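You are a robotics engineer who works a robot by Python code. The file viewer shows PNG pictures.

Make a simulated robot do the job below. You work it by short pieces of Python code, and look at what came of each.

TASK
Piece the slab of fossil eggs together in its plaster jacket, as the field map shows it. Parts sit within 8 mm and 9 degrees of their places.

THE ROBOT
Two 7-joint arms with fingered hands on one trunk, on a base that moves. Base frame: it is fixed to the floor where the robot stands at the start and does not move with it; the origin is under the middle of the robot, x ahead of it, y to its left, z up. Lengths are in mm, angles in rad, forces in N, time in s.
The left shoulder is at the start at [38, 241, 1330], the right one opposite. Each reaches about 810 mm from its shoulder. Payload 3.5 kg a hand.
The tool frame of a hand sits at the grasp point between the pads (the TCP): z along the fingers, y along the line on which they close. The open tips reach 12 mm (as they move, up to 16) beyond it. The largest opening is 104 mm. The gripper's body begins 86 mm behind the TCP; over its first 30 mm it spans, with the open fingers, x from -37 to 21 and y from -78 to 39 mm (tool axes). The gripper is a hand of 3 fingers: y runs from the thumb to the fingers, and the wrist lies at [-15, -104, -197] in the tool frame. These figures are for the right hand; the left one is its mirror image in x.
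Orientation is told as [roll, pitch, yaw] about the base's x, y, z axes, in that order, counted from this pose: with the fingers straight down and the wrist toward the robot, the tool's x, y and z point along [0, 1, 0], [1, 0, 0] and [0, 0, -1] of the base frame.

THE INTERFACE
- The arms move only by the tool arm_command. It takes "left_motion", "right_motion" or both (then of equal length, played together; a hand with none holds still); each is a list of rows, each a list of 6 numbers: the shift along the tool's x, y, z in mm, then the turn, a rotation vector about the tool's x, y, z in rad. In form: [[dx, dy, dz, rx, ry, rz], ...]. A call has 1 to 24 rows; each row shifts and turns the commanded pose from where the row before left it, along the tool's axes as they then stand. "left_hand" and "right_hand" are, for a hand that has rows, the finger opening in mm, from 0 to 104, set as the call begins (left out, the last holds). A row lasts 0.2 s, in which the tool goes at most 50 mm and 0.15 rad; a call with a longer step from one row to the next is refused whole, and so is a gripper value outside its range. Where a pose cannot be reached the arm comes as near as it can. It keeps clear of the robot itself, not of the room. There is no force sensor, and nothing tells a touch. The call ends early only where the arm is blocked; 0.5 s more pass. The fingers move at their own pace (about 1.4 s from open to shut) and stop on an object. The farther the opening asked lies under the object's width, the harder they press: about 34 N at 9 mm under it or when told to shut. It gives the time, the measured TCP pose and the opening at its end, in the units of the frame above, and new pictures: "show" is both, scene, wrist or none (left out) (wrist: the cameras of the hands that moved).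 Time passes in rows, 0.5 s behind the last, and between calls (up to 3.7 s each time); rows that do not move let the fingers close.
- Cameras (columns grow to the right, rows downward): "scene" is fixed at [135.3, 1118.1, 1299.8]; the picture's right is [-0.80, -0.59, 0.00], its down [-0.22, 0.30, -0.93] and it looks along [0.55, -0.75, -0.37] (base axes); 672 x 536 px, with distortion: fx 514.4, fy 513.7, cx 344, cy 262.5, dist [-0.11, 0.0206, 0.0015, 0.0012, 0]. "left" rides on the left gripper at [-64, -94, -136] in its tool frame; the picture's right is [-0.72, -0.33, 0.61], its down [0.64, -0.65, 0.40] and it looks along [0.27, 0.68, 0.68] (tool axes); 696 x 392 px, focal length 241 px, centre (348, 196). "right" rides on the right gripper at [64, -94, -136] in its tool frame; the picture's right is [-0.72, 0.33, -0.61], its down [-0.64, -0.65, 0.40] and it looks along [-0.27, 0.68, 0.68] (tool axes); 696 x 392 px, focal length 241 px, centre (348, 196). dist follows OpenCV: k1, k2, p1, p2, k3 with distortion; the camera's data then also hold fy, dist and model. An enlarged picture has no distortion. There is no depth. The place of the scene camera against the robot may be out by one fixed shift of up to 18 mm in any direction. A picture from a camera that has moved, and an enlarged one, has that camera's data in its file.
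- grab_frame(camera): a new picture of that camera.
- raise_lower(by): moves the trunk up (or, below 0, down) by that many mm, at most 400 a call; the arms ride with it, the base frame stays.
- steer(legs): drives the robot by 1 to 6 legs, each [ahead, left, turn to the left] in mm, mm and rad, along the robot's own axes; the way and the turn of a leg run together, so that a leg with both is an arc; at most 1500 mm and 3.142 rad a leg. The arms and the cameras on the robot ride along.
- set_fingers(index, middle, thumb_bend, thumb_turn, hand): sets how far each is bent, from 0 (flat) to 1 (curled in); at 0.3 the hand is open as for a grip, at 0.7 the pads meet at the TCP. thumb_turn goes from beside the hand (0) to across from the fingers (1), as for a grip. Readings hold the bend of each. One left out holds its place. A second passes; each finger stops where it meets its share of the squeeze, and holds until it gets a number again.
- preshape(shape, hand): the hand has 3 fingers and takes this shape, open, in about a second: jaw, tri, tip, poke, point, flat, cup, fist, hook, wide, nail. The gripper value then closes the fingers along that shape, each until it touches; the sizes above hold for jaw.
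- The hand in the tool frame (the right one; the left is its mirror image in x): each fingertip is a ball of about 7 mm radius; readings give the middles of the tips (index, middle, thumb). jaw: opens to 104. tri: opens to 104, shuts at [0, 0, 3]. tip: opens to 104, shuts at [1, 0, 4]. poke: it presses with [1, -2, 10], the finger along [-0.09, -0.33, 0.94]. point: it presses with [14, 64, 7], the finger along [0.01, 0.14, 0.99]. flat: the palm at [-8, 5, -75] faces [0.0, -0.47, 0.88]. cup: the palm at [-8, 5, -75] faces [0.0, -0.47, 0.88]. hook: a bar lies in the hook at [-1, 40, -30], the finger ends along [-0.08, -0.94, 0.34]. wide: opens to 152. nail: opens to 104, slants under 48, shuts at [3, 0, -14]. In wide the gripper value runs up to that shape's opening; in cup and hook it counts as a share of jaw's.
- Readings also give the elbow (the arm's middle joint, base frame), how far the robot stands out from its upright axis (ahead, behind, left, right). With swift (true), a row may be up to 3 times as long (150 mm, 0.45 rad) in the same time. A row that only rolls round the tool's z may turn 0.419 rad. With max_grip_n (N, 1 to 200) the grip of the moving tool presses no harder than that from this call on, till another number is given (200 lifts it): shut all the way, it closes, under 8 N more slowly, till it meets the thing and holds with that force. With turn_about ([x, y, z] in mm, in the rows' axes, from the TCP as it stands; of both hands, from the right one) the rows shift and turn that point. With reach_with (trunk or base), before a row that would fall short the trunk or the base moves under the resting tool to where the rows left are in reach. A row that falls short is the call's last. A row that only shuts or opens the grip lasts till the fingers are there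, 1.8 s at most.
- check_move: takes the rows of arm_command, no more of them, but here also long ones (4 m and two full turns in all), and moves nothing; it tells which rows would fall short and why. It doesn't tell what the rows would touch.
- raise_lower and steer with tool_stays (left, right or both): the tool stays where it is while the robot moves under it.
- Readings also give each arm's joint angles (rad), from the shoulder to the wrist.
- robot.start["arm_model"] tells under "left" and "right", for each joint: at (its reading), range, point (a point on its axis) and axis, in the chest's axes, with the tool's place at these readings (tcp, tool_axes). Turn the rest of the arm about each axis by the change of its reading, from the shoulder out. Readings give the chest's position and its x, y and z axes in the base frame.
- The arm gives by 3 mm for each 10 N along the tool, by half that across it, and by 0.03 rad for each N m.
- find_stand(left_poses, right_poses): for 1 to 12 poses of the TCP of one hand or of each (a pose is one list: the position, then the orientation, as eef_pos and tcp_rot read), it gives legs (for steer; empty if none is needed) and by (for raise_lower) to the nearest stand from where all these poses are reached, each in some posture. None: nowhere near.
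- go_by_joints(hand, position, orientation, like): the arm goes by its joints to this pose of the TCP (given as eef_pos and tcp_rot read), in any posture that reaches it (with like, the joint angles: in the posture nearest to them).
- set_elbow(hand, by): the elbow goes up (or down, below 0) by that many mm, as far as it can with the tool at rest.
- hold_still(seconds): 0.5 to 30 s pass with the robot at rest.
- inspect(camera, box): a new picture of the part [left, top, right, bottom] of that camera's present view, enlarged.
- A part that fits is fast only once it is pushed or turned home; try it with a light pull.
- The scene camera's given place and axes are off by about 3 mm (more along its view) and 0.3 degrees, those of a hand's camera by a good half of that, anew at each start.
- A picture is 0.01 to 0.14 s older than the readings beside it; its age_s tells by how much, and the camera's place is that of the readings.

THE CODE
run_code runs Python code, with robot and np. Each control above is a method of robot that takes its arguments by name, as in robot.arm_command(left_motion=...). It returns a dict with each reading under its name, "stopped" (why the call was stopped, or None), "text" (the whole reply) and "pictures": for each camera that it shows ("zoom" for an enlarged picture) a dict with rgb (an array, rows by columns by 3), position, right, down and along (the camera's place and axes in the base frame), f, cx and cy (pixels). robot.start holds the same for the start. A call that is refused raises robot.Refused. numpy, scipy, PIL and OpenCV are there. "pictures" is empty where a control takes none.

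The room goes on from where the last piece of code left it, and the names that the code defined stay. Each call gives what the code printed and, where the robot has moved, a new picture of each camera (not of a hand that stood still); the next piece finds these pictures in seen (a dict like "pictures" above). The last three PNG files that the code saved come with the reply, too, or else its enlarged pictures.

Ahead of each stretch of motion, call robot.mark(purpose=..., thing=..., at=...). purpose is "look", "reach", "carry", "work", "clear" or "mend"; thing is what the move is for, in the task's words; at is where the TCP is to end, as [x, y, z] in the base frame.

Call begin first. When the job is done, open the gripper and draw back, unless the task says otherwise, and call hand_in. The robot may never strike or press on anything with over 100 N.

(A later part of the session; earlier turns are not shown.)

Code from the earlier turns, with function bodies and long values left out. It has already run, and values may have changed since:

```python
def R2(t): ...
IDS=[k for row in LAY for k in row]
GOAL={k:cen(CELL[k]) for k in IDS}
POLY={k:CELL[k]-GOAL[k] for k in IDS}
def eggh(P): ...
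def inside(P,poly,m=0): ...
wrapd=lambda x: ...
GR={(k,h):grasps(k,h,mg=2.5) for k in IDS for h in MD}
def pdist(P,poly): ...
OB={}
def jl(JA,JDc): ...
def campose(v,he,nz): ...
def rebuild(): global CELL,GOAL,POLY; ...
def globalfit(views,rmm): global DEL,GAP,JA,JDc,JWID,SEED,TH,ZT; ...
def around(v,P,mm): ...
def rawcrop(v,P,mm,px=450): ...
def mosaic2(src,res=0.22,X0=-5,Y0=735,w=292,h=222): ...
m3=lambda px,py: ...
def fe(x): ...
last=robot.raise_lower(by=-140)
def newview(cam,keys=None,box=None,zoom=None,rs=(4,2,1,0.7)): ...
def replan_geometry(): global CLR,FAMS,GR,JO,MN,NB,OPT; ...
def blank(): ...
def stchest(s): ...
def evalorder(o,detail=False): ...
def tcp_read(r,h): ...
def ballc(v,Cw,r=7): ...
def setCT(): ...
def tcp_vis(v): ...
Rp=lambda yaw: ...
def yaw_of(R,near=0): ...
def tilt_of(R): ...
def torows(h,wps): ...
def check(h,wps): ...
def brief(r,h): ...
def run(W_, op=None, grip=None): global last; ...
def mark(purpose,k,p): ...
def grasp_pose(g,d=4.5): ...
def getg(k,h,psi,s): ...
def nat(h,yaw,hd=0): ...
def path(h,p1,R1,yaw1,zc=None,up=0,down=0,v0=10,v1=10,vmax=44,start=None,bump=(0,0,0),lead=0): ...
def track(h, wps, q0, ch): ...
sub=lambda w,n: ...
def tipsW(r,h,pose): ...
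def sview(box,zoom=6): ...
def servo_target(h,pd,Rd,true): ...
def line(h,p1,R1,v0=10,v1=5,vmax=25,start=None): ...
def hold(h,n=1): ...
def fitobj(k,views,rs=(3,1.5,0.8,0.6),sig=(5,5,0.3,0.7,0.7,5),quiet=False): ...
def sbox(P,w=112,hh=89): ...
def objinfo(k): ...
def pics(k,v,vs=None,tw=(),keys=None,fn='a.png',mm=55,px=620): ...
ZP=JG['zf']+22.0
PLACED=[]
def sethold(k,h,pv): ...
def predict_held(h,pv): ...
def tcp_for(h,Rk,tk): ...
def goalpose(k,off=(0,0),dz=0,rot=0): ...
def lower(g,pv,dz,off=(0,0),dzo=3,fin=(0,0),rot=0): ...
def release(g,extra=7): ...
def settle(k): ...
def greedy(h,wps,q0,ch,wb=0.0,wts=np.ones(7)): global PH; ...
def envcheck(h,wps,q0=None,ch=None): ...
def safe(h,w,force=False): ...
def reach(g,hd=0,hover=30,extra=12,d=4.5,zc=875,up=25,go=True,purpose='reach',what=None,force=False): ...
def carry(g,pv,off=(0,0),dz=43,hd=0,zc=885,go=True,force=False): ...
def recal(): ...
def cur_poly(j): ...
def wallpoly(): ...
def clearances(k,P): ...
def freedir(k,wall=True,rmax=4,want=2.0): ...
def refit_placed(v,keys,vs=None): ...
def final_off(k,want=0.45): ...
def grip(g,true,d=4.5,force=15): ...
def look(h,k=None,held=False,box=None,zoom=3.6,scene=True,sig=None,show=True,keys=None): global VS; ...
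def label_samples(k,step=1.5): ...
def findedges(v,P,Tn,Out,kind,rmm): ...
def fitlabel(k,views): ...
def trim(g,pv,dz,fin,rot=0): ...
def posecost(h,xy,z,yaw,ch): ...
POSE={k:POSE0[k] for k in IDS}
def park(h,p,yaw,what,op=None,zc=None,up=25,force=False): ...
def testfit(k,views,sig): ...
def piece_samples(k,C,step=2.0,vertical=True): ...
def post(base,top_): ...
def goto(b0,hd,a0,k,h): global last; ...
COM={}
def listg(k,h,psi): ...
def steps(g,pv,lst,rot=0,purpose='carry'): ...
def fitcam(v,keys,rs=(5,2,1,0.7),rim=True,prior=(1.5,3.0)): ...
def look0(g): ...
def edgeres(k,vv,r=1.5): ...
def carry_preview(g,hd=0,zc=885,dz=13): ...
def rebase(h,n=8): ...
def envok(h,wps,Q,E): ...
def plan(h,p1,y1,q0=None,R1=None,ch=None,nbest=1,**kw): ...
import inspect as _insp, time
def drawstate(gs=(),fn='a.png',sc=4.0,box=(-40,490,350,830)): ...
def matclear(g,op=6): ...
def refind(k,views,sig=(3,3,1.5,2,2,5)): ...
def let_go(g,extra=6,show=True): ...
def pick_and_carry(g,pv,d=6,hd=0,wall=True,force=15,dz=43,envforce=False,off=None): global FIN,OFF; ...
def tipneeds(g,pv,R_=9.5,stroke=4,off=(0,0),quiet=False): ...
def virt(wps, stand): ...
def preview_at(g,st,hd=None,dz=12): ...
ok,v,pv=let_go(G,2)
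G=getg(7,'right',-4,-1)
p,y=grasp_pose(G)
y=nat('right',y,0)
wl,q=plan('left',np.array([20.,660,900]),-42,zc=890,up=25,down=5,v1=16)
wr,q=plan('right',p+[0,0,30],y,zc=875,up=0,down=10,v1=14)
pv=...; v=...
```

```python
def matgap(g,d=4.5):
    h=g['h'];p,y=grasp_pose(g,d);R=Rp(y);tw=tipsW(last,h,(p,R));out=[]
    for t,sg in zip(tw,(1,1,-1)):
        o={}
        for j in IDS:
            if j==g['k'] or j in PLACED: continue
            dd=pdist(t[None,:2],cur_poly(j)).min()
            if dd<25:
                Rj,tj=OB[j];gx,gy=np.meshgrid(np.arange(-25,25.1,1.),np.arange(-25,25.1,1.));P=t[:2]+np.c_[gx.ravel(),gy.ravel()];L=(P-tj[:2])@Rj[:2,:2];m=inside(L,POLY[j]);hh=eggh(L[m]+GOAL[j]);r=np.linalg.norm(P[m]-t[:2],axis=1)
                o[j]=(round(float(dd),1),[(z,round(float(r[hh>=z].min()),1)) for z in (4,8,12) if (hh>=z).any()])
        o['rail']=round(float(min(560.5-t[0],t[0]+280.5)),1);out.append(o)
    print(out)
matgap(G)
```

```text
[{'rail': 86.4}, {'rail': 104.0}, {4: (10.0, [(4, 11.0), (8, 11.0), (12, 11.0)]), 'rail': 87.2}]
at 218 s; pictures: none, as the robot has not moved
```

```python
pvs=(pv[0]-pv[1][:,1]*2.3,pv[1]);print(freedir(7,rmax=7,want=2.6))
v,pv=pick_and_carry(G,pvs,d=4.5,off=(4.0,5.2))
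```

```text
at goal {11: 1.13, 18: 0.54, 19: 1.39, 1: -2.43, 15: 0.31, 'wall': 52.56} offset [3.  5.2] clr 2.66
[3.  5.2]
t 219.0 right read [470.3 750.2 810.7] yaw 176.0 tilt [0.1 0.1] cmd [471.7 753.6 807.9] 176.0 open 57.9 tips [[6.0, 34.7, 4.3], [-11.6, 35.3, 4.0], [0.0, -37.6, 3.2]] q [1.41, 0.3, -1.66, 0.63, 1.79, -1.84, -2.74] elbow [ 523.3  596.4 1099.8] chest z 1191.1 stopped None
t 220.8 right read [471.6 751.8 809.2] yaw 176.0 tilt [-0.1  0.1] cmd [471.7 753.6 807.9] 176.0 open 41.5 tips [[5.8, 26.1, 4.0], [-11.0, 25.7, 3.7], [0.7, -32.0, 2.5]] q [1.41, 0.3, -1.66, 0.63, 1.79, -1.84, -2.74] elbow [ 523.3  596.4 1099.8] chest z 1191.1 stopped None
right corr [-0.7  2.  -1.1  0.8 -1.2 -1.8] 132 0.056
  tcp [470.79, 751.76, 808.62] yaw 175.91 tilt [-0.   0.1] vis-read [-0.8 -0.1 -0.6] vis-cmd [-0.9 -1.9  0.7]
  fit 7: d [0.06, -0.22, -0.08, -0.11, 0.51, -0.39] sd [0.09, 0.13, 0.18, 0.37, 0.34, 0.3] n [(129, 184), (44, 132)] med 0.10
   7: pos [471.73, 755.06, 808.75] rot 179.57 tilt [0.54, 0.12]
   tips under top [-4.2 -4.  -2.6]  to goal [282.13, 109.51, -14.23]
  final offset [-0.8  2. ] {11: 0.05, 18: 1.14, 19: 0.31, 1: -0.4, 15: 2.11}
  tip needs [0 0] [{}, {}, {1: 16.2}]
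  clr at OFF {11: 4.36, 18: 6.89, 19: 4.61, 1: 2.63, 15: 3.75, 'wall': 47.38}
 plan right: cost 9.7 margin 0.12 bump 0,60 lead 0 rows 27
  env ok n 27/27 elbow X 483..625 zmin 1032 wrist/cam X 127..542 Ymax 859 minmargin 0.12 qend [1.16, 0.17, -1.52, 1.98, 0.4, -1.84, 1.68]
t 227.0 right read [194.4 650.4 867.6] yaw -3.2 tilt [0.1 0.7] cmd [195.2 655.4 865.3] -3.7 open 41.3 tips [[5.3, 25.4, 3.6], [-11.0, 25.7, 3.7], [-1.5, -31.6, 3.0]] q [1.25, 0.17, -1.6, 1.99, 0.48, -1.81, 1.76] elbow [ 484.   585.8 1052.5] chest z 1190.1 stopped None
right corr [-0.  -1.2 -0.4 -0.4 -1.2 -0.9] 634 0.063
  tcp [194.18, 652.53, 866.5] yaw -3.42 tilt [0.1 0.7] vis-read [-0.2  2.2 -1.1] vis-cmd [-1.  -2.8  1.2]
  fit 7: d [0.48, -0.39, -0.58, -0.23, -1.03, 0.84] sd [0.1, 0.15, 0.21, 0.45, 0.32, 0.27] n [(120, 184), (115, 158)] med 0.05
   7: pos [193.76, 648.83, 866.07] rot 1.07 tilt [-0.97, 0.21]
   tips under top [-3.  -3.6 -2.6]  to goal [4.17, 3.28, 43.08]
at 227 s; pictures: scene, right, a.png
```

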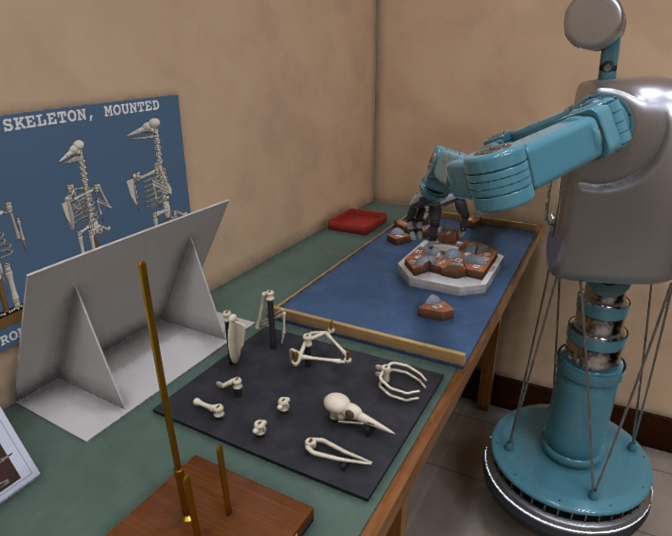

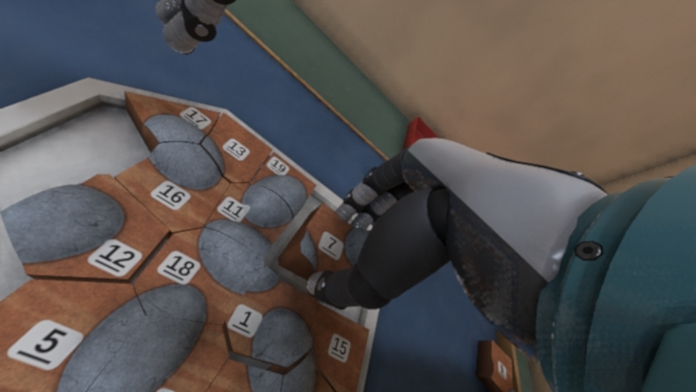

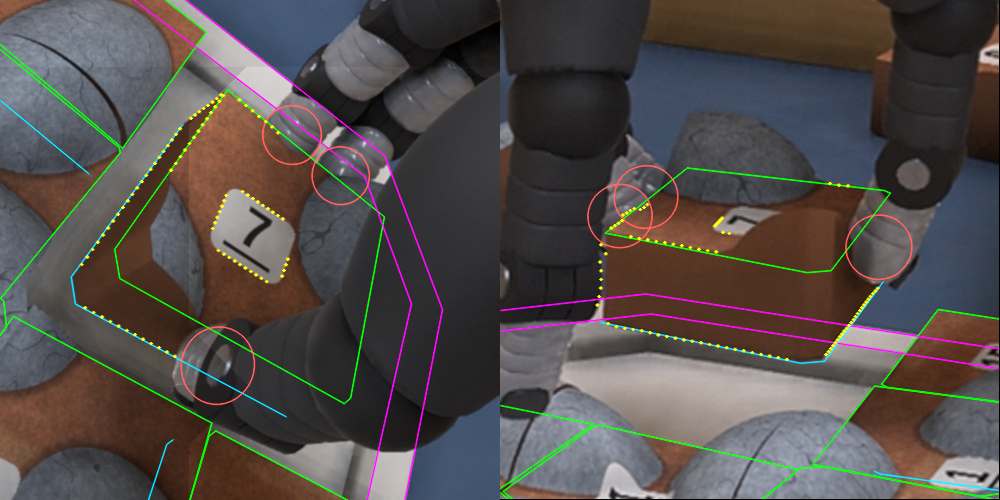

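```python
n=max(tipneeds(G,pv,R_=10.2,off=(0,2.4),stroke=2),tipneeds(G,pv,R_=10.2,off=(3,5.2),stroke=0));dz=min(max(n+0.6,13.6),16);print(dz)
steps(G,pv,[((3.2,5.2),dz+1.5),((0.8,2.6),dz),((-0.2,0.0),dz)])
v,pv=look('right',7,held=True,keys=PLACED+[7],sig=(1,1,0.5,1.5,1.5,4),show=False);sethold(7,'right',pv)
R,t=OB[1];OB[1]=(R,np.r_[GOAL[1]+[0,1],ZP]);refind(1,[v,VS],sig=(3,3,0.3,0.5,0.5,4));settle(1);refit_placed(v,[1,11,18,15,19],VS);pics(7,v,VS,tipsW(last,'right',pv),keys=PLACED+[7],mm=80,px=600)
print({j:round(float(x),2) for j,x in clearances(7,cur_poly(7)).items()});tipneeds(G,pv,R_=10.2,off=OB[7][1][:2]-GOAL[7])
```

```text
tip needs [0.  2.4] [{}, {}, {1: 12.8}]
  tip needs [3.  5.2] [{}, {}, {1: 12.8}]
13.6
t 228.8 right read [191.1 648.7 837.2] yaw -4.3 tilt [-0.1  1.5] cmd [190.9 652.1 835.8] -4.7 open 39.9 tips [[5.3, 25.4, 3.6], [-11.0, 25.7, 3.7], [-1.5, -31.6, 3.0]] q [1.2, 0.16, -1.66, 1.94, 0.41, -1.76, 1.8] elbow [ 480.2  580.3 1039.2] chest z 1191.1 stopped None
right corr [-0.5 -0.4 -0.7 -0.7 -1.   0.8] 575 0.069
  tcp [190.57, 649.88, 836.32] yaw -4.31 tilt [-0.1  1.3] vis-read [-0.6  1.1 -0.9] vis-cmd [-0.3 -2.2  0.5]
  fit 7: d [-0.32, -0.36, 0.23, -0.29, 0.51, -0.46] sd [0.11, 0.15, 0.21, 0.5, 0.46, 0.37] n [(76, 135), (44, 87)] med 0.05
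   7: pos [189.77, 645.82, 836.11] rot -0.28 tilt [0.2, 0.21]
   tips under top [-3.1 -3.5 -3. ]  to goal [0.18, 0.28, 13.12]
no edges for 1
no edges for 1
  refind 1: pos [189.78, 598.89, 823.04] rot -0.38 tilt [0.0, -0.06] to goal [-0.07, 0.95, 0.05] n 74 sd [0.17, 0.15, 0.25, 0.48, 0.48, 0.51] med 0.037
   1: off nominal [-0.07, 0.97] rot -0.36 moved [-0.0, 0.01, 0.02] sd [0.13, 0.13, 0.44] n 73 med 0.04
   11: off nominal [-0.54, -0.8] rot -0.15 moved [0.05, -0.09, -0.18] sd [0.09, 0.16, 0.5] n 54 med 0.05
   18: off nominal [0.36, -0.29] rot 0.66 moved [-0.0, 0.05, 0.1] sd [0.05, 0.1, 0.34] n 106 med 0.03
   15: off nominal [-0.73, -0.21] rot -0.50 moved [-0.16, 0.03, -0.12] sd [0.08, 0.06, 0.3] n 149 med 0.06
   19: off nominal [0.92, -0.76] rot -0.40 moved [0.15, -0.19, 0.45] sd [0.08, 0.11, 0.28] n 161 med 0.13
{11: 1.15, 18: 0.8, 19: 1.28, 1: -0.08, 15: 0.18, 'wall': 52.17}
  tip needs [0.2 0.3] [{}, {}, {1: 13.2}]
at 229 s; pictures: scene, right, a.png
```

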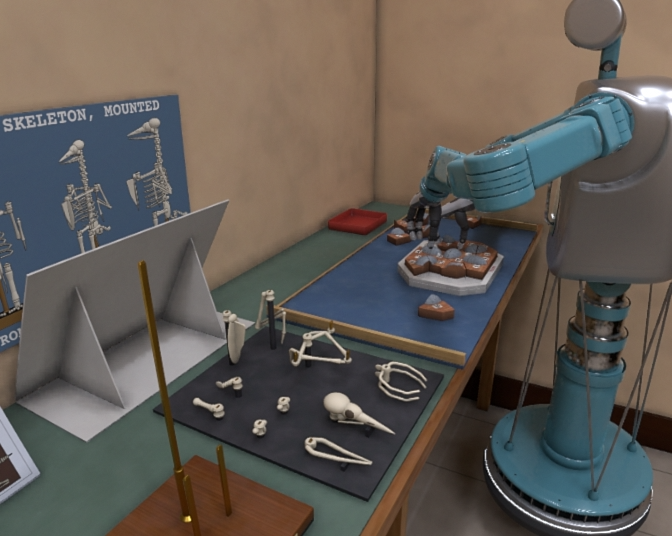

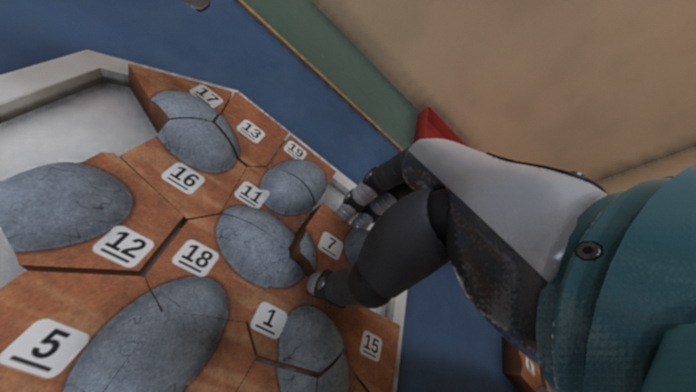

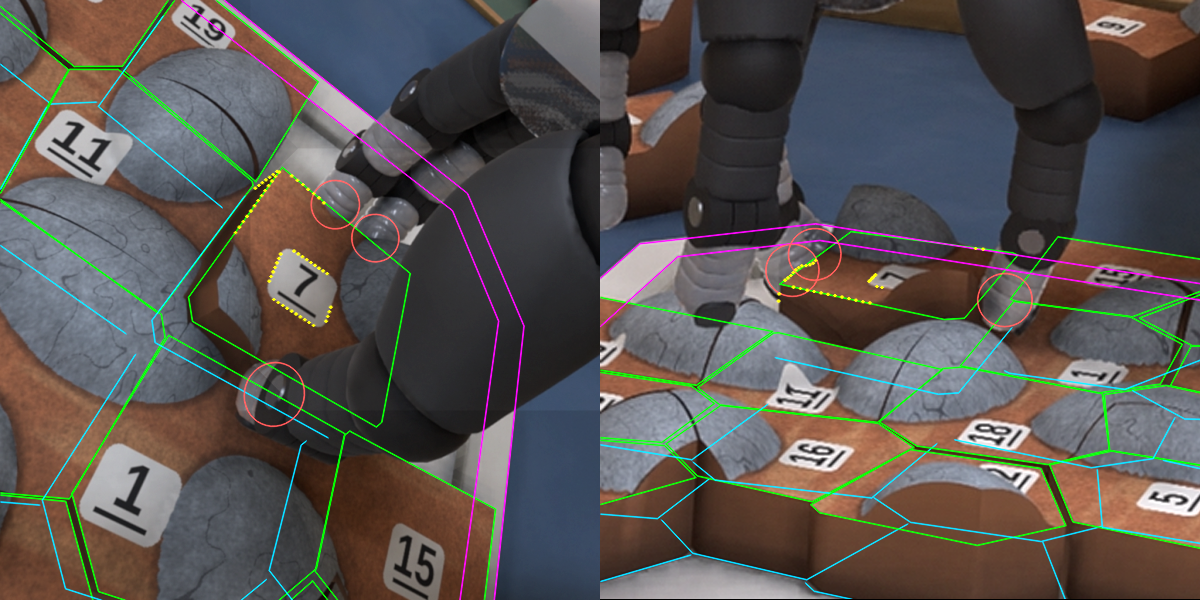

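```python
ok,v,pv=let_go(G,2);print(ok);refit_placed(v,[1,11,15],VS)
for h,psi in (('right',-177),):listg(2,h,psi)
listg(9,'right',176);listg(9,'right',0);listg(4,'right',89);listg(4,'right',0)
```

```text
t 230.1 right read [190.9 648.5 837.7] yaw -4.3 tilt [-0.1  1.5] cmd [190.9 652.1 835.8] -4.7 open 50.1 tips [[6.1, 31.7, 3.8], [-11.2, 31.3, 3.5], [0.4, -34.5, 3.3]] q [1.21, 0.16, -1.66, 1.94, 0.41, -1.76, 1.8] elbow [ 480.2  580.3 1039.2] chest z 1191.1 stopped None
right corr [-0.3 -1.2 -1.   0.7  0.1  0.3] 596 0.071
  tcp [190.32, 649.56, 836.8] yaw -4.28 tilt [-0.1  1.4] vis-read [-0.6  1.1 -0.9] vis-cmd [-0.5 -2.5  1. ]
  fit 7: d [-0.75, 0.28, -0.24, 0.15, -0.5, -0.9] sd [0.23, 0.34, 0.52, 0.47, 0.83, 0.51] n [(63, 115), (19, 47)] med 0.05
   7: pos [189.02, 646.11, 822.74] rot -1.19 tilt [-0.5, -0.15]
   tips under top [10.4 10.1 10.8]  to goal [-0.57, 0.56, -0.24]
  refind 7: pos [188.64, 645.76, 823.43] rot 0.05 tilt [0.91, 0.18] to goal [-0.96, 0.21, 0.44] n 84 sd [0.23, 0.32, 0.5, 0.44, 0.81, 0.6] med 0.035
   7: off nominal [-0.71, 0.46] rot -0.58 moved [0.24, 0.25, -0.63] sd [0.1, 0.09, 0.47] n 86 med 0.04
True
   1: off nominal [-0.12, 0.62] rot -0.21 moved [-0.05, -0.35, 0.15] sd [0.13, 0.13, 0.44] n 70 med 0.05
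   11: off nominal [-0.55, -0.78] rot -0.14 moved [-0.01, 0.02, 0.01] sd [0.09, 0.17, 0.5] n 47 med 0.06
   15: off nominal [-0.73, -0.15] rot -0.54 moved [-0.0, 0.05, -0.03] sd [0.08, 0.06, 0.3] n 152 med 0.04
  piece 2 psi -177 skew 3 w 45.5 s_com -2.1
   s -14 mg 3.3 H {7: 4, 1: 6, 15: 8} dist {1: 5.3, 15: 0.0, 7: 8.2} M {}
   s -12 mg 5.3 H {1: 4, 15: 8} dist {1: 7.3, 15: 0.0, 7: 9.7} M {}
   s -10 mg 7.3 H {15: 8} dist {1: 9.3, 15: 0.0, 7: 11.3} M {}
   s -8 mg 9.3 H {15: 8} dist {1: 11.3, 15: 0.0, 7: 12.9} M {}
   s -6 mg 11.3 H {15: 8} dist {15: 0.0} M {}
   s -4 mg 13.3 H {15: 8} dist {15: 0.0} M {}
   s -2 mg 15.3 H {15: 8} dist {15: 0.0} M {}
   s 0 mg 17.3 H {15: 8} dist {15: 0.0} M {}
   s 2 mg 18.8 H {15: 8} dist {15: 0.0} M {}
   s 4 mg 16.8 H {15: 8} dist {15: 0.0} M {}
   s 6 mg 14.8 H {15: 8} dist {15: 0.0} M {}
   s 8 mg 12.8 H {15: 8} dist {15: 0.0} M {}
   s 10 mg 10.8 H {15: 8} dist {15: 0.0} M {}
   s 12 mg 8.8 H {15: 8} dist {15: 0.0} M {14: np.float64(3.9)}
   s 14 mg 6.8 H {15: 8} dist {15: 0.0} M {14: np.float64(2.8)}
  piece 9 psi 176 skew 4 w 53.1 s_com 0.3
   s -10 mg 3.2 H {11: 7, 7: 8} dist {11: 4.5, 19: 8.4, 7: 0.0} M {}
   s -8 mg 5.2 H {11: 5, 7: 8} dist {11: 6.5, 19: 9.5, 7: 0.0} M {}
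   s -6 mg 7.2 H {7: 8} dist {11: 8.5, 19: 10.8, 7: 0.0} M {}
   s -4 mg 9.2 H {7: 11} dist {11: 10.5, 19: 12.4, 7: 0.0} M {}
   s -2 mg 11.2 H {7: 13} dist {11: 12.5, 7: 0.0} M {}
   s 0 mg 13.2 H {7: 14} dist {7: 0.0} M {}
   s 2 mg 15.2 H {7: 16} dist {7: 0.0} M {}
   s 4 mg 15.7 H {7: 17} dist {7: 0.0} M {}
   s 6 mg 13.7 H {7: 18} dist {7: 0.0} M {}
   s 8 mg 11.7 H {7: 19} dist {7: 0.0} M {}
   s 10 mg 9.7 H {7: 19} dist {7: 0.0} M {}
   s 12 mg 7.7 H {7: 20} dist {7: 0.0} M {}
   s 14 mg 5.7 H {7: 21} dist {7: 0.0} M {'rail': np.float64(2.8)}
  piece 9 psi 0 skew -4 w 52.8 s_com -0.2
   s -10 mg 4.3 H {7: 18} dist {7: 0.0} M {'rail': np.float64(-1.1)}
   s -8 mg 6.3 H {7: 17} dist {7: 0.0} M {'rail': np.float64(0.8)}
   s -6 mg 8.3 H {7: 16} dist {7: 0.0} M {'rail': np.float64(2.8)}
   s -4 mg 10.3 H {7: 15} dist {7: 0.0} M {}
   s -2 mg 12.3 H {7: 13} dist {7: 0.0} M {}
   s 0 mg 14.3 H {7: 12} dist {7: 0.0} M {}
   s 2 mg 15.2 H {7: 9} dist {7: 0.0} M {}
   s 4 mg 13.2 H {7: 8} dist {7: 0.0} M {}
   s 6 mg 11.2 H {7: 8} dist {7: 0.0} M {}
   s 8 mg 9.2 H {7: 8} dist {19: 11.8, 7: 0.0} M {}
   s 10 mg 7.2 H {7: 8} dist {19: 10.4, 7: 0.0} M {}
   s 12 mg 5.2 H {7: 8} dist {19: 9.3, 7: 0.0} M {}
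   s 14 mg 3.2 H {7: 8} dist {19: 8.4, 7: 0.0} M {}
  piece 4 psi 89 skew 2 w 57.1 s_com 1.6
   s 4 mg 4.0 H {} dist {} M {}
   s 6 mg 6.0 H {} dist {} M {}
   s 8 mg 8.0 H {} dist {7: 12.8} M {}
   s 10 mg 8.8 H {} dist {7: 10.8} M {}
   s 12 mg 6.8 H {} dist {7: 8.8} M {}
   s 14 mg 4.8 H {7: 15} dist {7: 6.8} M {}
  piece 4 psi 0 skew 6 w 53.2 s_com 0.9
   s 12 mg 3.6 H {} dist {} M {14: np.float64(-1.7)}
   s 14 mg 3.8 H {} dist {7: 12.3} M {14: np.float64(-1.9)}
at 230 s; pictures: scene, right, a.png
```

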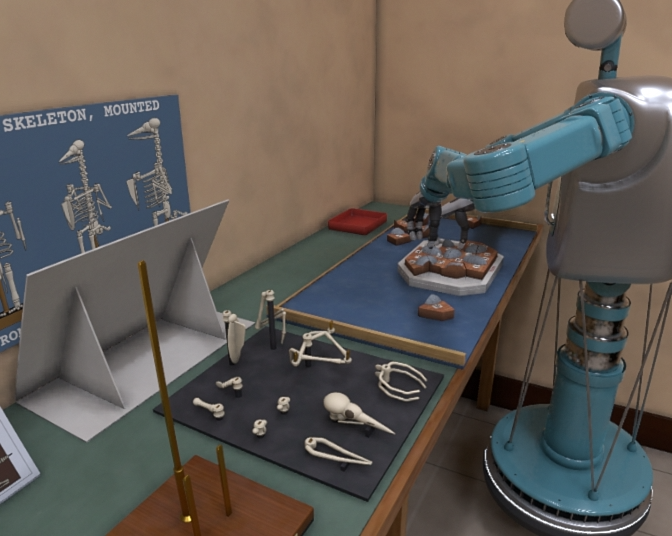

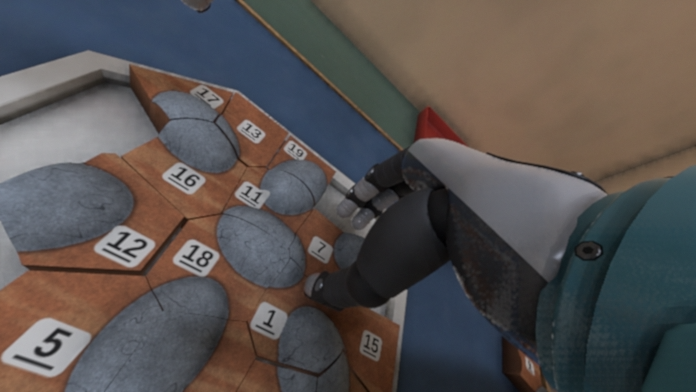

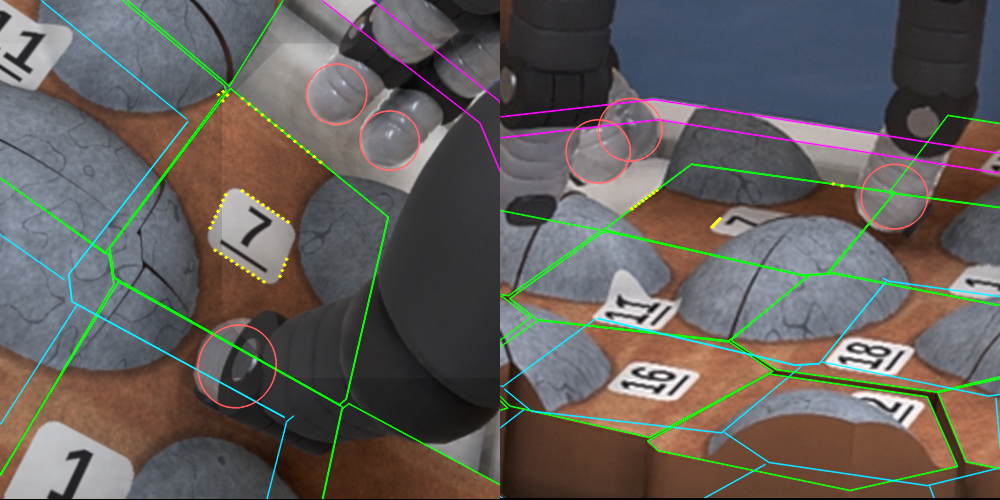

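```python
G=getg(2,'right',-177,-2);print(carry_preview(G));matgap(G);print(freedir(2,wall=False,rmax=6,want=2.6))
```

```text
plan right: cost 4.0 margin 0.18 bump 0,0 lead 0 rows 10
  env ok n 10/10 elbow X 479..564 zmin 1044 wrist/cam X 123..310 Ymax 739 minmargin 0.18 qend [1.21, 0.43, -1.52, 1.64, 0.49, -1.64, 1.87]
 plan right: cost 8.3 margin 0.26 bump 30,0 lead -0.7 rows 33
  env ok n 33/33 elbow X 453..624 zmin 1056 wrist/cam X 224..378 Ymax 767 minmargin 0.26 qend [1.41, 0.07, -1.65, 1.14, 1.89, -1.7, -2.11]
pick [357.9 778.8 808.3] -35.9 place [244.5 649.  835.5] 183.1 10 every row is in reach
True
[{14: (22.6, []), 'rail': 189.0}, {'rail': 175.2}, {'rail': 223.2}]
  at goal {1: 2.18, 15: 0.5, 7: 1.12, 'wall': 0.89} offset [1.9 2.3] clr 2.71
[1.9 2.3]
at 230 s; pictures: scene
```

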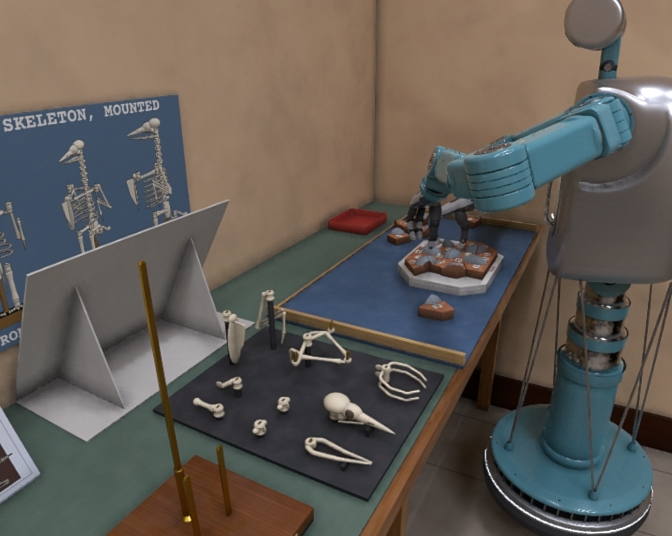

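```python
src=_insp.getsource(plan).replace("+abs(lead)*0.1+","+abs(lead)*0.1+max(0,E[:,0].max()-590)/6+").replace("(0,60),(0,-60))","(0,60),(0,-60),(60,100),(90,60),(0,100))")
exec(src);PLAN_SRC=src
print(carry_preview(G))
if reach(G): v,pv=look0(G);pics(2,v,None,tipsW(last,'right',pv),px=600)
```

```text
plan right: cost 4.0 margin 0.18 bump 0,0 lead 0 rows 10
  env ok n 10/10 elbow X 479..564 zmin 1044 wrist/cam X 123..310 Ymax 739 minmargin 0.18 qend [1.21, 0.43, -1.52, 1.64, 0.49, -1.64, 1.87]
 plan right: cost 8.7 margin 0.24 bump 60,50 lead 0 rows 33
  env ok n 33/33 elbow X 453..590 zmin 1056 wrist/cam X 224..339 Ymax 786 minmargin 0.24 qend [1.38, 0.07, -1.6, 1.14, 1.85, -1.73, -2.11]
pick [357.9 778.8 808.3] -35.9 place [244.5 649.  835.5] 183.1 10 every row is in reach
True
 plan right: cost 3.6 margin 0.18 bump 0,0 lead 0 rows 9
  env ok n 9/9 elbow X 479..566 zmin 1044 wrist/cam X 123..309 Ymax 739 minmargin 0.18 qend [1.26, 0.44, -1.49, 1.7, 0.53, -1.7, 1.86]
t 232.3 right read [357.3 775.8 840.6] yaw -35.4 tilt [0. 0.] cmd [357.9 778.8 838.3] -35.9 open 56.8 tips [[6.1, 35.8, 2.9], [-11.5, 36.1, 4.0], [-0.5, -36.9, 3.0]] q [1.23, 0.44, -1.45, 1.72, 0.51, -1.73, 1.83] elbow [ 565.2  567.7 1058.6] chest z 1189.5 stopped None
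right corr [-0.6 -1.7 -1.  -1.7 -0.4  1.2] 375 0.07
  tcp [356.6, 777.01, 839.98] yaw -35.48 tilt [ 0.1 -0.1] vis-read [-0.7  1.2 -0.6] vis-cmd [-1.3 -1.8  1.6]
  fit 2: d [0.07, 0.01, -0.04, -0.03, -0.03, -0.06] sd [0.08, 0.06, 0.1, 0.1, 0.09, 0.16] n [(190, 201)] med 0.06
   label 2 [5.83, -7.52] 44 0.06
at 232 s; pictures: scene, right, a.png
```

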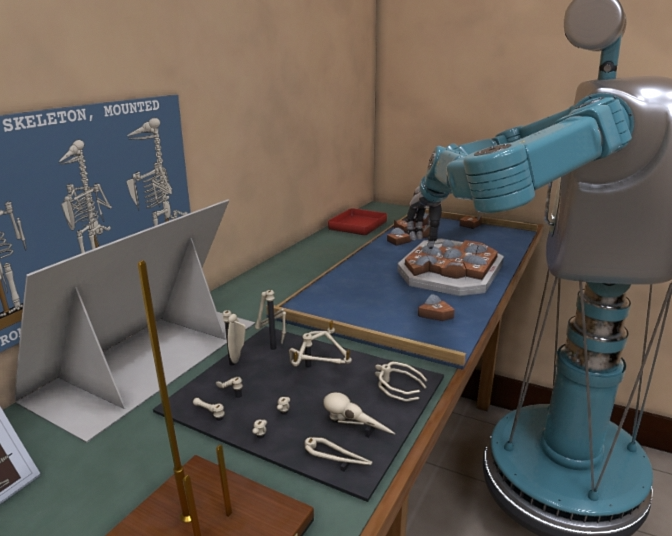

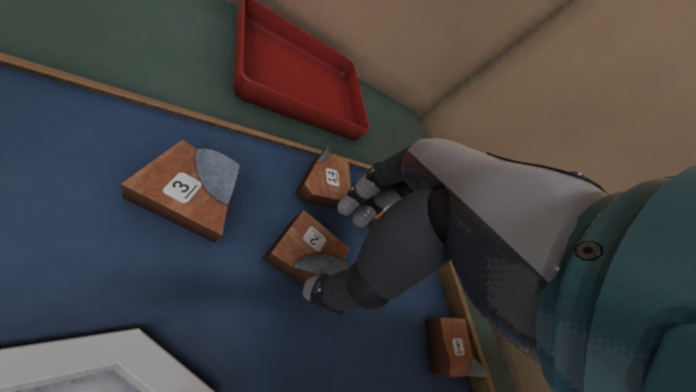

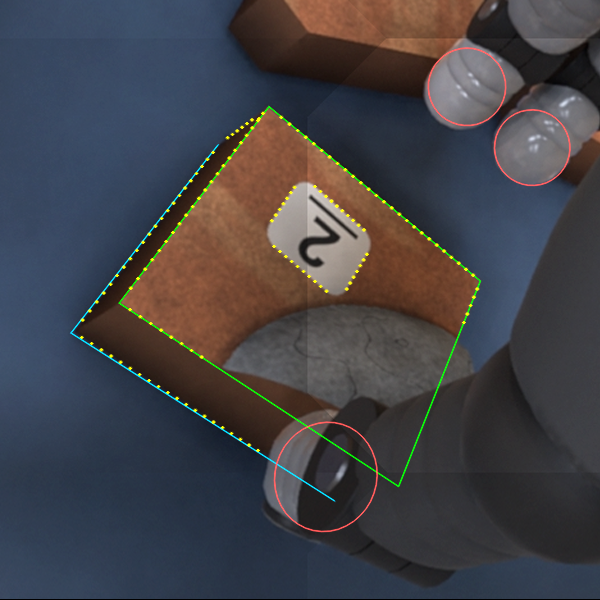

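```python
v,pv=pick_and_carry(G,pv,d=4.5,off=(2.4,2.8))
```

```text
t 233.3 right read [357.1 776.7 808.3] yaw -36.0 tilt [-0.1 -0. ] cmd [359.2 780.5 806.7] -36.3 open 56.8 tips [[6.1, 35.8, 2.9], [-11.5, 36.1, 4.0], [-0.5, -36.9, 3.0]] q [1.19, 0.43, -1.49, 1.65, 0.47, -1.66, 1.86] elbow [ 559.1  567.2 1047.4] chest z 1190.3 stopped None
t 235.0 right read [357.4 776.7 808. ] yaw -36.0 tilt [-0.1 -0. ] cmd [359.2 780.5 806.7] -36.3 open 39.6 tips [[6.3, 26.1, 3.7], [-11.0, 26.7, 4.6], [0.3, -27.9, 3.1]] q [1.19, 0.43, -1.49, 1.65, 0.47, -1.66, 1.86] elbow [ 559.1  567.2 1047.4] chest z 1190.3 stopped None
right corr [-0.3 -0.7 -1.9 -1.8 -1.   0.4] 220 0.071
  tcp [357.72, 777.9, 807.33] yaw -35.93 tilt [ 0. -0.] vis-read [ 0.3  1.2 -0.7] vis-cmd [-1.5 -2.6  0.7]
  fit 2: d [-0.34, -0.5, -0.13, -0.28, -0.36, -0.09] sd [0.15, 0.11, 0.2, 0.28, 0.25, 0.19] n [(164, 201), (32, 195)] med 0.06
   2: pos [355.83, 779.24, 808.67] rot 140.92 tilt [-0.39, 0.31]
   tips under top [-5.  -6.1 -4.5]  to goal [109.36, 129.84, -14.31]
  final offset [-0. -0.] {1: 2.18, 15: 0.5, 7: 1.12, 'wall': 0.89}
  tip needs [0 0] [{15: 14.5}, {15: 15.6}, {}]
  clr at OFF {1: 4.81, 15: 3.19, 7: 3.7, 'wall': -1.52}
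 plan right: cost 8.4 margin 0.22 bump 60,50 lead -0.7 rows 33
  env ok n 33/33 elbow X 458..579 zmin 1050 wrist/cam X 203..347 Ymax 775 minmargin 0.22 qend [1.43, 0.09, -1.57, 1.18, 1.88, -1.77, -2.07]
t 242.5 right read [246.9 648.8 867.3] yaw 183.4 tilt [-0.1  0.6] cmd [247.6 653.9 864.2] 183.2 open 39.5 tips [[6.2, 26.6, 3.6], [-11.0, 26.7, 4.6], [-0.9, -27.4, 3.3]] q [1.44, 0.09, -1.57, 1.19, 1.89, -1.78, -2.06] elbow [ 455.3  606.1 1104.5] chest z 1190.3 stopped None
right corr [-1.2  2.9  0.3  1.2 -1.2  0.4] 467 0.11
  tcp [246.22, 650.83, 865.75] yaw 183.28 tilt [-0.1  0.8] vis-read [-0.7  2.  -1.5] vis-cmd [-1.4 -3.   1.6]
  fit 2: d [-0.31, 0.45, 0.02, 0.52, -0.46, 0.5] sd [0.07, 0.09, 0.12, 0.39, 0.3, 0.25] n [(104, 201), (106, 178)] med 0.07
   2: pos [248.2, 651.44, 867.15] rot 0.62 tilt [-0.74, -0.41]
   tips under top [-4.7 -5.7 -4.9]  to goal [1.73, 2.04, 44.16]
at 243 s; pictures: scene, right, a.png
```

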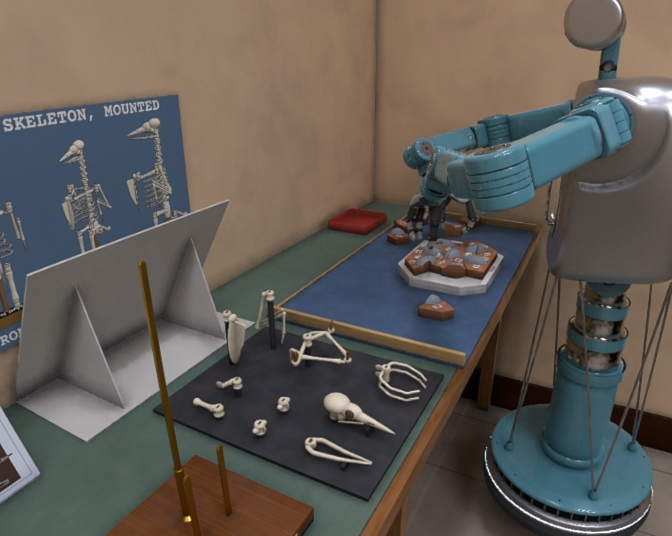

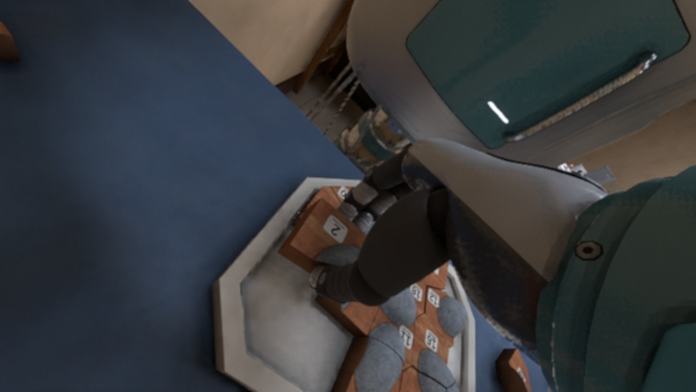

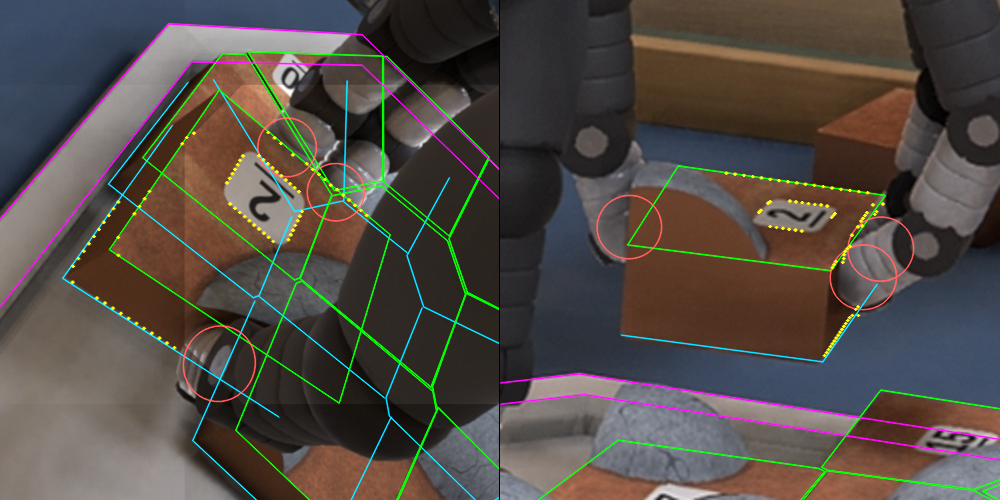

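```python
refit_placed(v,[7,15],VS);blank();tipneeds(G,pv,R_=8.3)
steps(G,pv,[((2.2,2.6),16.5),((-0.3,-0.1),14.3)])
v,pv=look('right',2,held=True,keys=PLACED+[2],sig=(1,1,0.5,1.5,1.5,4));sethold(2,'right',pv);refit_placed(v,[7,15],VS)
print({j:round(float(x),2) for j,x in clearances(2,cur_poly(2)).items()});tipneeds(G,pv,R_=8.3)
```

```text
7: off nominal [-0.53, 0.5] rot -0.82 moved [0.18, 0.05, -0.24] sd [0.27, 0.08, 0.38] n 72 med 0.03
   15: off nominal [-0.56, -0.17] rot -0.45 moved [0.18, -0.02, 0.09] sd [0.07, 0.13, 0.26] n 143 med 0.09
  tip needs [0 0] [{15: 13.2}, {15: 14.2}, {}]
t 244.1 right read [246.4 648.1 836.4] yaw 182.6 tilt [-0.5  0.1] cmd [245.6 651.8 834.3] 182.5 open 39.6 tips [[6.2, 26.6, 3.6], [-11.0, 26.7, 4.6], [-0.2, -28.0, 3.0]] q [1.4, 0.07, -1.62, 1.14, 1.88, -1.72, -2.1] elbow [ 452.8  606.9 1095.9] chest z 1189.0 stopped None
right corr [ 0.1  3.6  0.   1.8 -0.1 -1.7] 348 0.079
  tcp [244.05, 649.46, 836.38] yaw 182.49 tilt [-0.5  0. ] vis-read [-2.4  1.4 -0. ] vis-cmd [-1.5 -2.3  2.1]
  fit 2: d [0.35, 0.3, -0.06, -0.11, -0.16, -0.61] sd [0.07, 0.09, 0.13, 0.35, 0.28, 0.23] n [(121, 201), (72, 119)] med 0.05
   2: pos [246.4, 650.35, 837.68] rot -0.77 tilt [-0.15, 0.07]
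   tips under top [-4.7 -5.7 -4.5]  to goal [-0.07, 0.95, 14.7]
   7: off nominal [-0.55, 0.48] rot -0.84 moved [-0.02, -0.02, -0.02] sd [0.31, 0.09, 0.41] n 68 med 0.03
   15: off nominal [-0.52, -0.07] rot -0.57 moved [0.03, 0.1, -0.12] sd [0.07, 0.22, 0.27] n 115 med 0.09
{1: 3.42, 15: 1.56, 7: 1.12, 'wall': 0.62}
  tip needs [0 0] [{15: 13.2}, {15: 14.2}, {}]
at 244 s; pictures: scene, right, a.png
```

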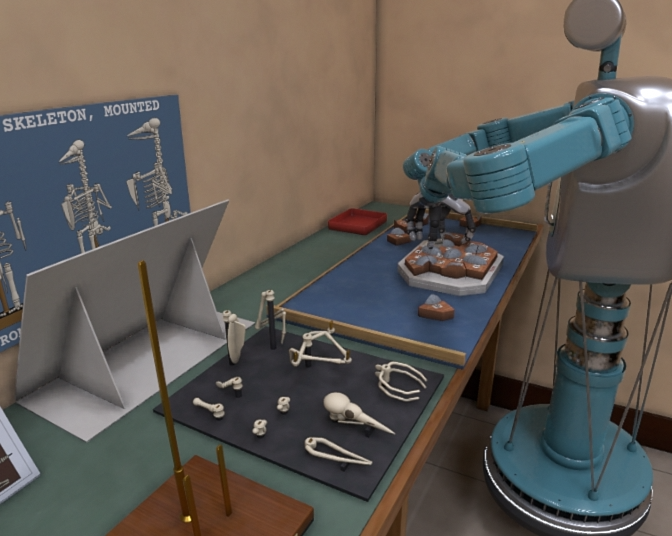

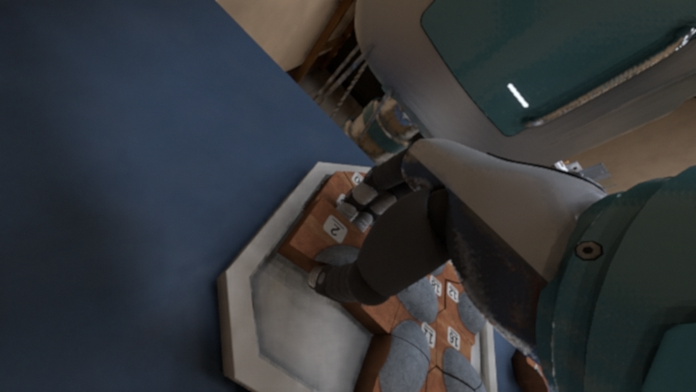

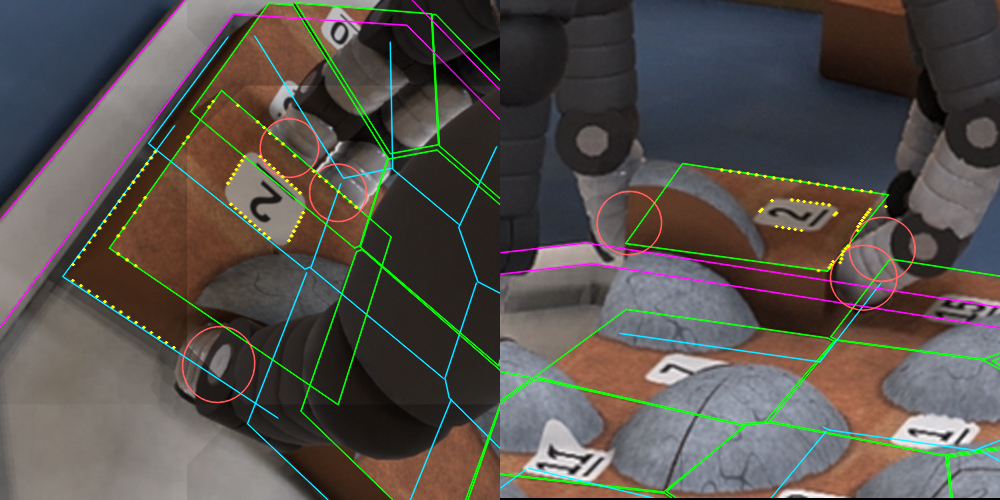

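```python
ok,v,pv=let_go(G,2);print(ok);refit_placed(v,[7,15],VS)
```

```text
t 245.1 right read [246.4 648.1 836.5] yaw 182.6 tilt [-0.5  0.1] cmd [245.6 651.8 834.3] 182.5 open 46.8 tips [[6.1, 29.8, 4.7], [-11.0, 30.3, 3.9], [0.5, -32.7, 3.0]] q [1.4, 0.07, -1.62, 1.14, 1.88, -1.72, -2.1] elbow [ 452.8  606.9 1095.9] chest z 1189.0 stopped None
right corr [ 0.3  3.5  0.1  2.  -0.  -1.6] 345 0.074
  tcp [244.28, 649.32, 836.41] yaw 182.51 tilt [-0.4 -0. ] vis-read [-2.1  1.2 -0.1] vis-cmd [-1.3 -2.4  2.1]
  fit 2: d [-0.24, -0.79, 0.01, 0.41, 0.31, -0.17] sd [0.06, 0.09, 0.12, 0.36, 0.26, 0.18] n [(152, 201), (46, 110)] med 0.04
   2: pos [246.16, 649.57, 823.0] rot -0.94 tilt [0.31, -0.41]
   tips under top [9.2 9.9 9.9]  to goal [-0.31, 0.17, 0.01]
  refind 2: pos [246.16, 649.57, 823.0] rot -0.94 tilt [0.31, -0.41] to goal [-0.31, 0.17, 0.01] n 198 sd [0.06, 0.09, 0.12, 0.36, 0.26, 0.18] med 0.043
   2: off nominal [-0.32, 0.23] rot -0.92 moved [-0.0, 0.06, 0.03] sd [0.05, 0.07, 0.18] n 200 med 0.05
True
   7: off nominal [-0.48, 0.51] rot -0.77 moved [0.07, 0.02, 0.07] sd [0.32, 0.1, 0.45] n 59 med 0.02
   15: off nominal [-0.5, -0.18] rot -0.62 moved [0.02, -0.11, -0.05] sd [0.05, 0.14, 0.19] n 132 med 0.06
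at 245 s; pictures: scene, right, a.png
```

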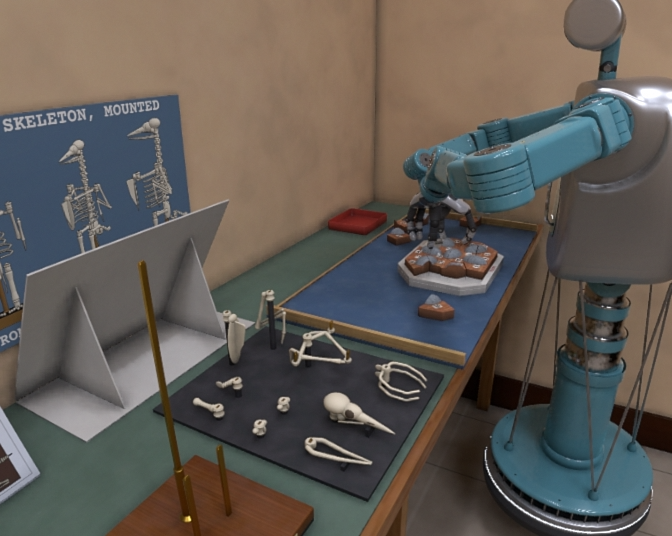

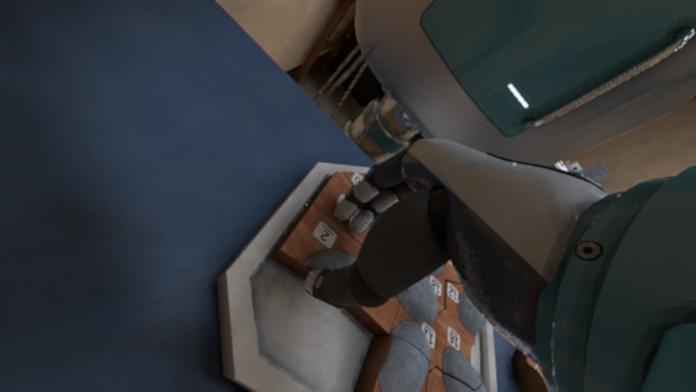

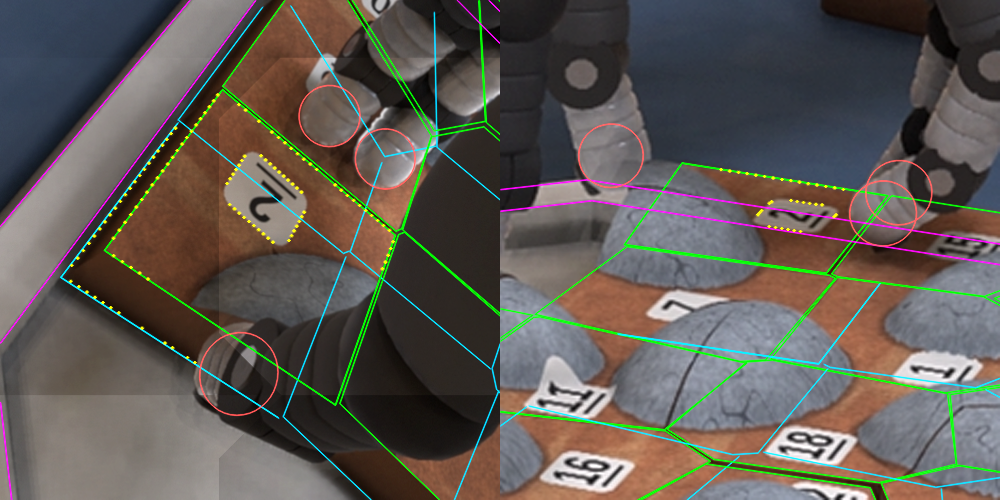

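```python
def listall(k,h,placed):
    for psi in sorted(set(round(g['psi']) for g in GR[k,h])):
        gs=[g for g in GR[k,h] if abs(wrapd(g['psi']-psi))<2];x=R2(np.radians(gs[0]['psi']))@[-1,0]
        print(f' {k} psi {psi} pick {wrapd(psi+np.degrees(POSE[k][2])):.0f} skew {gs[0]["skew"]:.0f} s_com {COM[k]@x:.1f}:',' | '.join(f"{g['s']:.0f}: mg{g['mg']:.0f} "+','.join(f'{j}H{x:.0f}' for j,x in g['H'].items() if j in placed) for g in gs if g['s']%2==0 and abs(g['s'])<13))
for k in (3,14,4): listall(k,'right',IDS)
drawstate([getg(10,'left',21,1),getg(3,'right',-5,0),getg(14,'right',90,7)],sc=5,box=(-20,505,130,710))
```

```text
3 psi -159 pick -96 skew -25 s_com 0.9: -4: mg4 14H8,10H19 | -2: mg6 14H8,10H19 | 0: mg8 14H8,10H20 | 2: mg8 14H8,10H20 | 4: mg6 14H8,10H20 | 6: mg4 14H8,12H17,10H21
 3 psi -94 pick -31 skew 4 s_com -0.8: 0: mg4 12H22,10H17 | 2: mg6 12H22 | 4: mg8 12H22 | 6: mg10 12H22 | 8: mg10 12H22 | 10: mg8 12H22 | 12: mg6 12H21
 3 psi -5 pick 58 skew 25 s_com -1.3: -10: mg3 14H8,16H4,12H4,10H16 | -8: mg5 14H8,10H15 | -6: mg7 14H8,10H14 | -4: mg9 14H8,10H12 | -2: mg11 14H8,10H10 | 0: mg13 14H8,10H8 | 2: mg15 14H8,10H8 | 4: mg13 14H8,10H8 | 6: mg10 14H8,10H8 | 8: mg8 14H8,10H8 | 10: mg6 14H8,10H8 | 12: mg4 14H8,10H8
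 3 psi 90 pick 153 skew -4 s_com 0.9: -12: mg4 12H16 | -10: mg6 12H18 | -8: mg8 12H19 | -6: mg10 12H19 | -4: mg12 12H20 | -2: mg14 12H21 | 0: mg16 12H21 | 2: mg15 12H22 | 4: mg13 12H22 | 6: mg11 12H22 | 8: mg9 12H22 | 10: mg7 12H22 | 12: mg5 12H22
 14 psi -95 pick -7 skew 5 s_com 0.1: -4: mg4 16H16,12H6 | -2: mg6 16H18,12H3 | 0: mg5 16H19 | 2: mg3 17H15,16H20
 14 psi -28 pick 60 skew 23 s_com -0.2: -8: mg3 17H22,16H19,3H8 | -6: mg5 17H22,16H16,3H8 | -4: mg7 17H22,3H8 | -2: mg9 17H21,3H8 | 0: mg10 17H21,3H8 | 2: mg7 17H20,3H8 | 4: mg5 17H20,3H8 | 6: mg3 17H19,3H8
 14 psi 90 pick 178 skew -5 s_com -0.1: -4: mg4 17H13,16H19 | -2: mg6 16H19 | 0: mg8 16H17 | 2: mg10 16H16 | 4: mg11 16H15 | 6: mg9 16H13 | 8: mg7 16H10 | 10: mg5 16H8 | 12: mg3 16H8
 14 psi 175 pick -97 skew -23 s_com 0.3: -8: mg3 17H8,3H8 | -6: mg5 17H8,3H8 | -4: mg7 17H8,3H8 | -2: mg9 17H8,3H8 | 0: mg11 17H8,3H8 | 2: mg13 17H9,3H8 | 4: mg15 17H12,3H8 | 6: mg13 17H13,3H8 | 8: mg11 17H15,3H8 | 10: mg9 17H16,3H8 | 12: mg7 17H17,3H10,12H6
 4 psi -174 pick -102 skew -6 s_com -1.0: -12: mg5 7H19,2H22 | -10: mg7 2H22 | -8: mg9 2H22 | -6: mg11 2H22 | -4: mg10 2H22 | -2: mg8 2H22 | 0: mg6 2H22 | 2: mg4 2H22
 4 psi 0 pick 72 skew 6 s_com 0.9: 12: mg4 2H22
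 4 psi 89 pick 161 skew 2 s_com 1.6: 4: mg4 9H10 | 6: mg6 9H12 | 8: mg8 9H14 | 10: mg9 9H16 | 12: mg7 9H17
at 245 s; pictures: a.png
```

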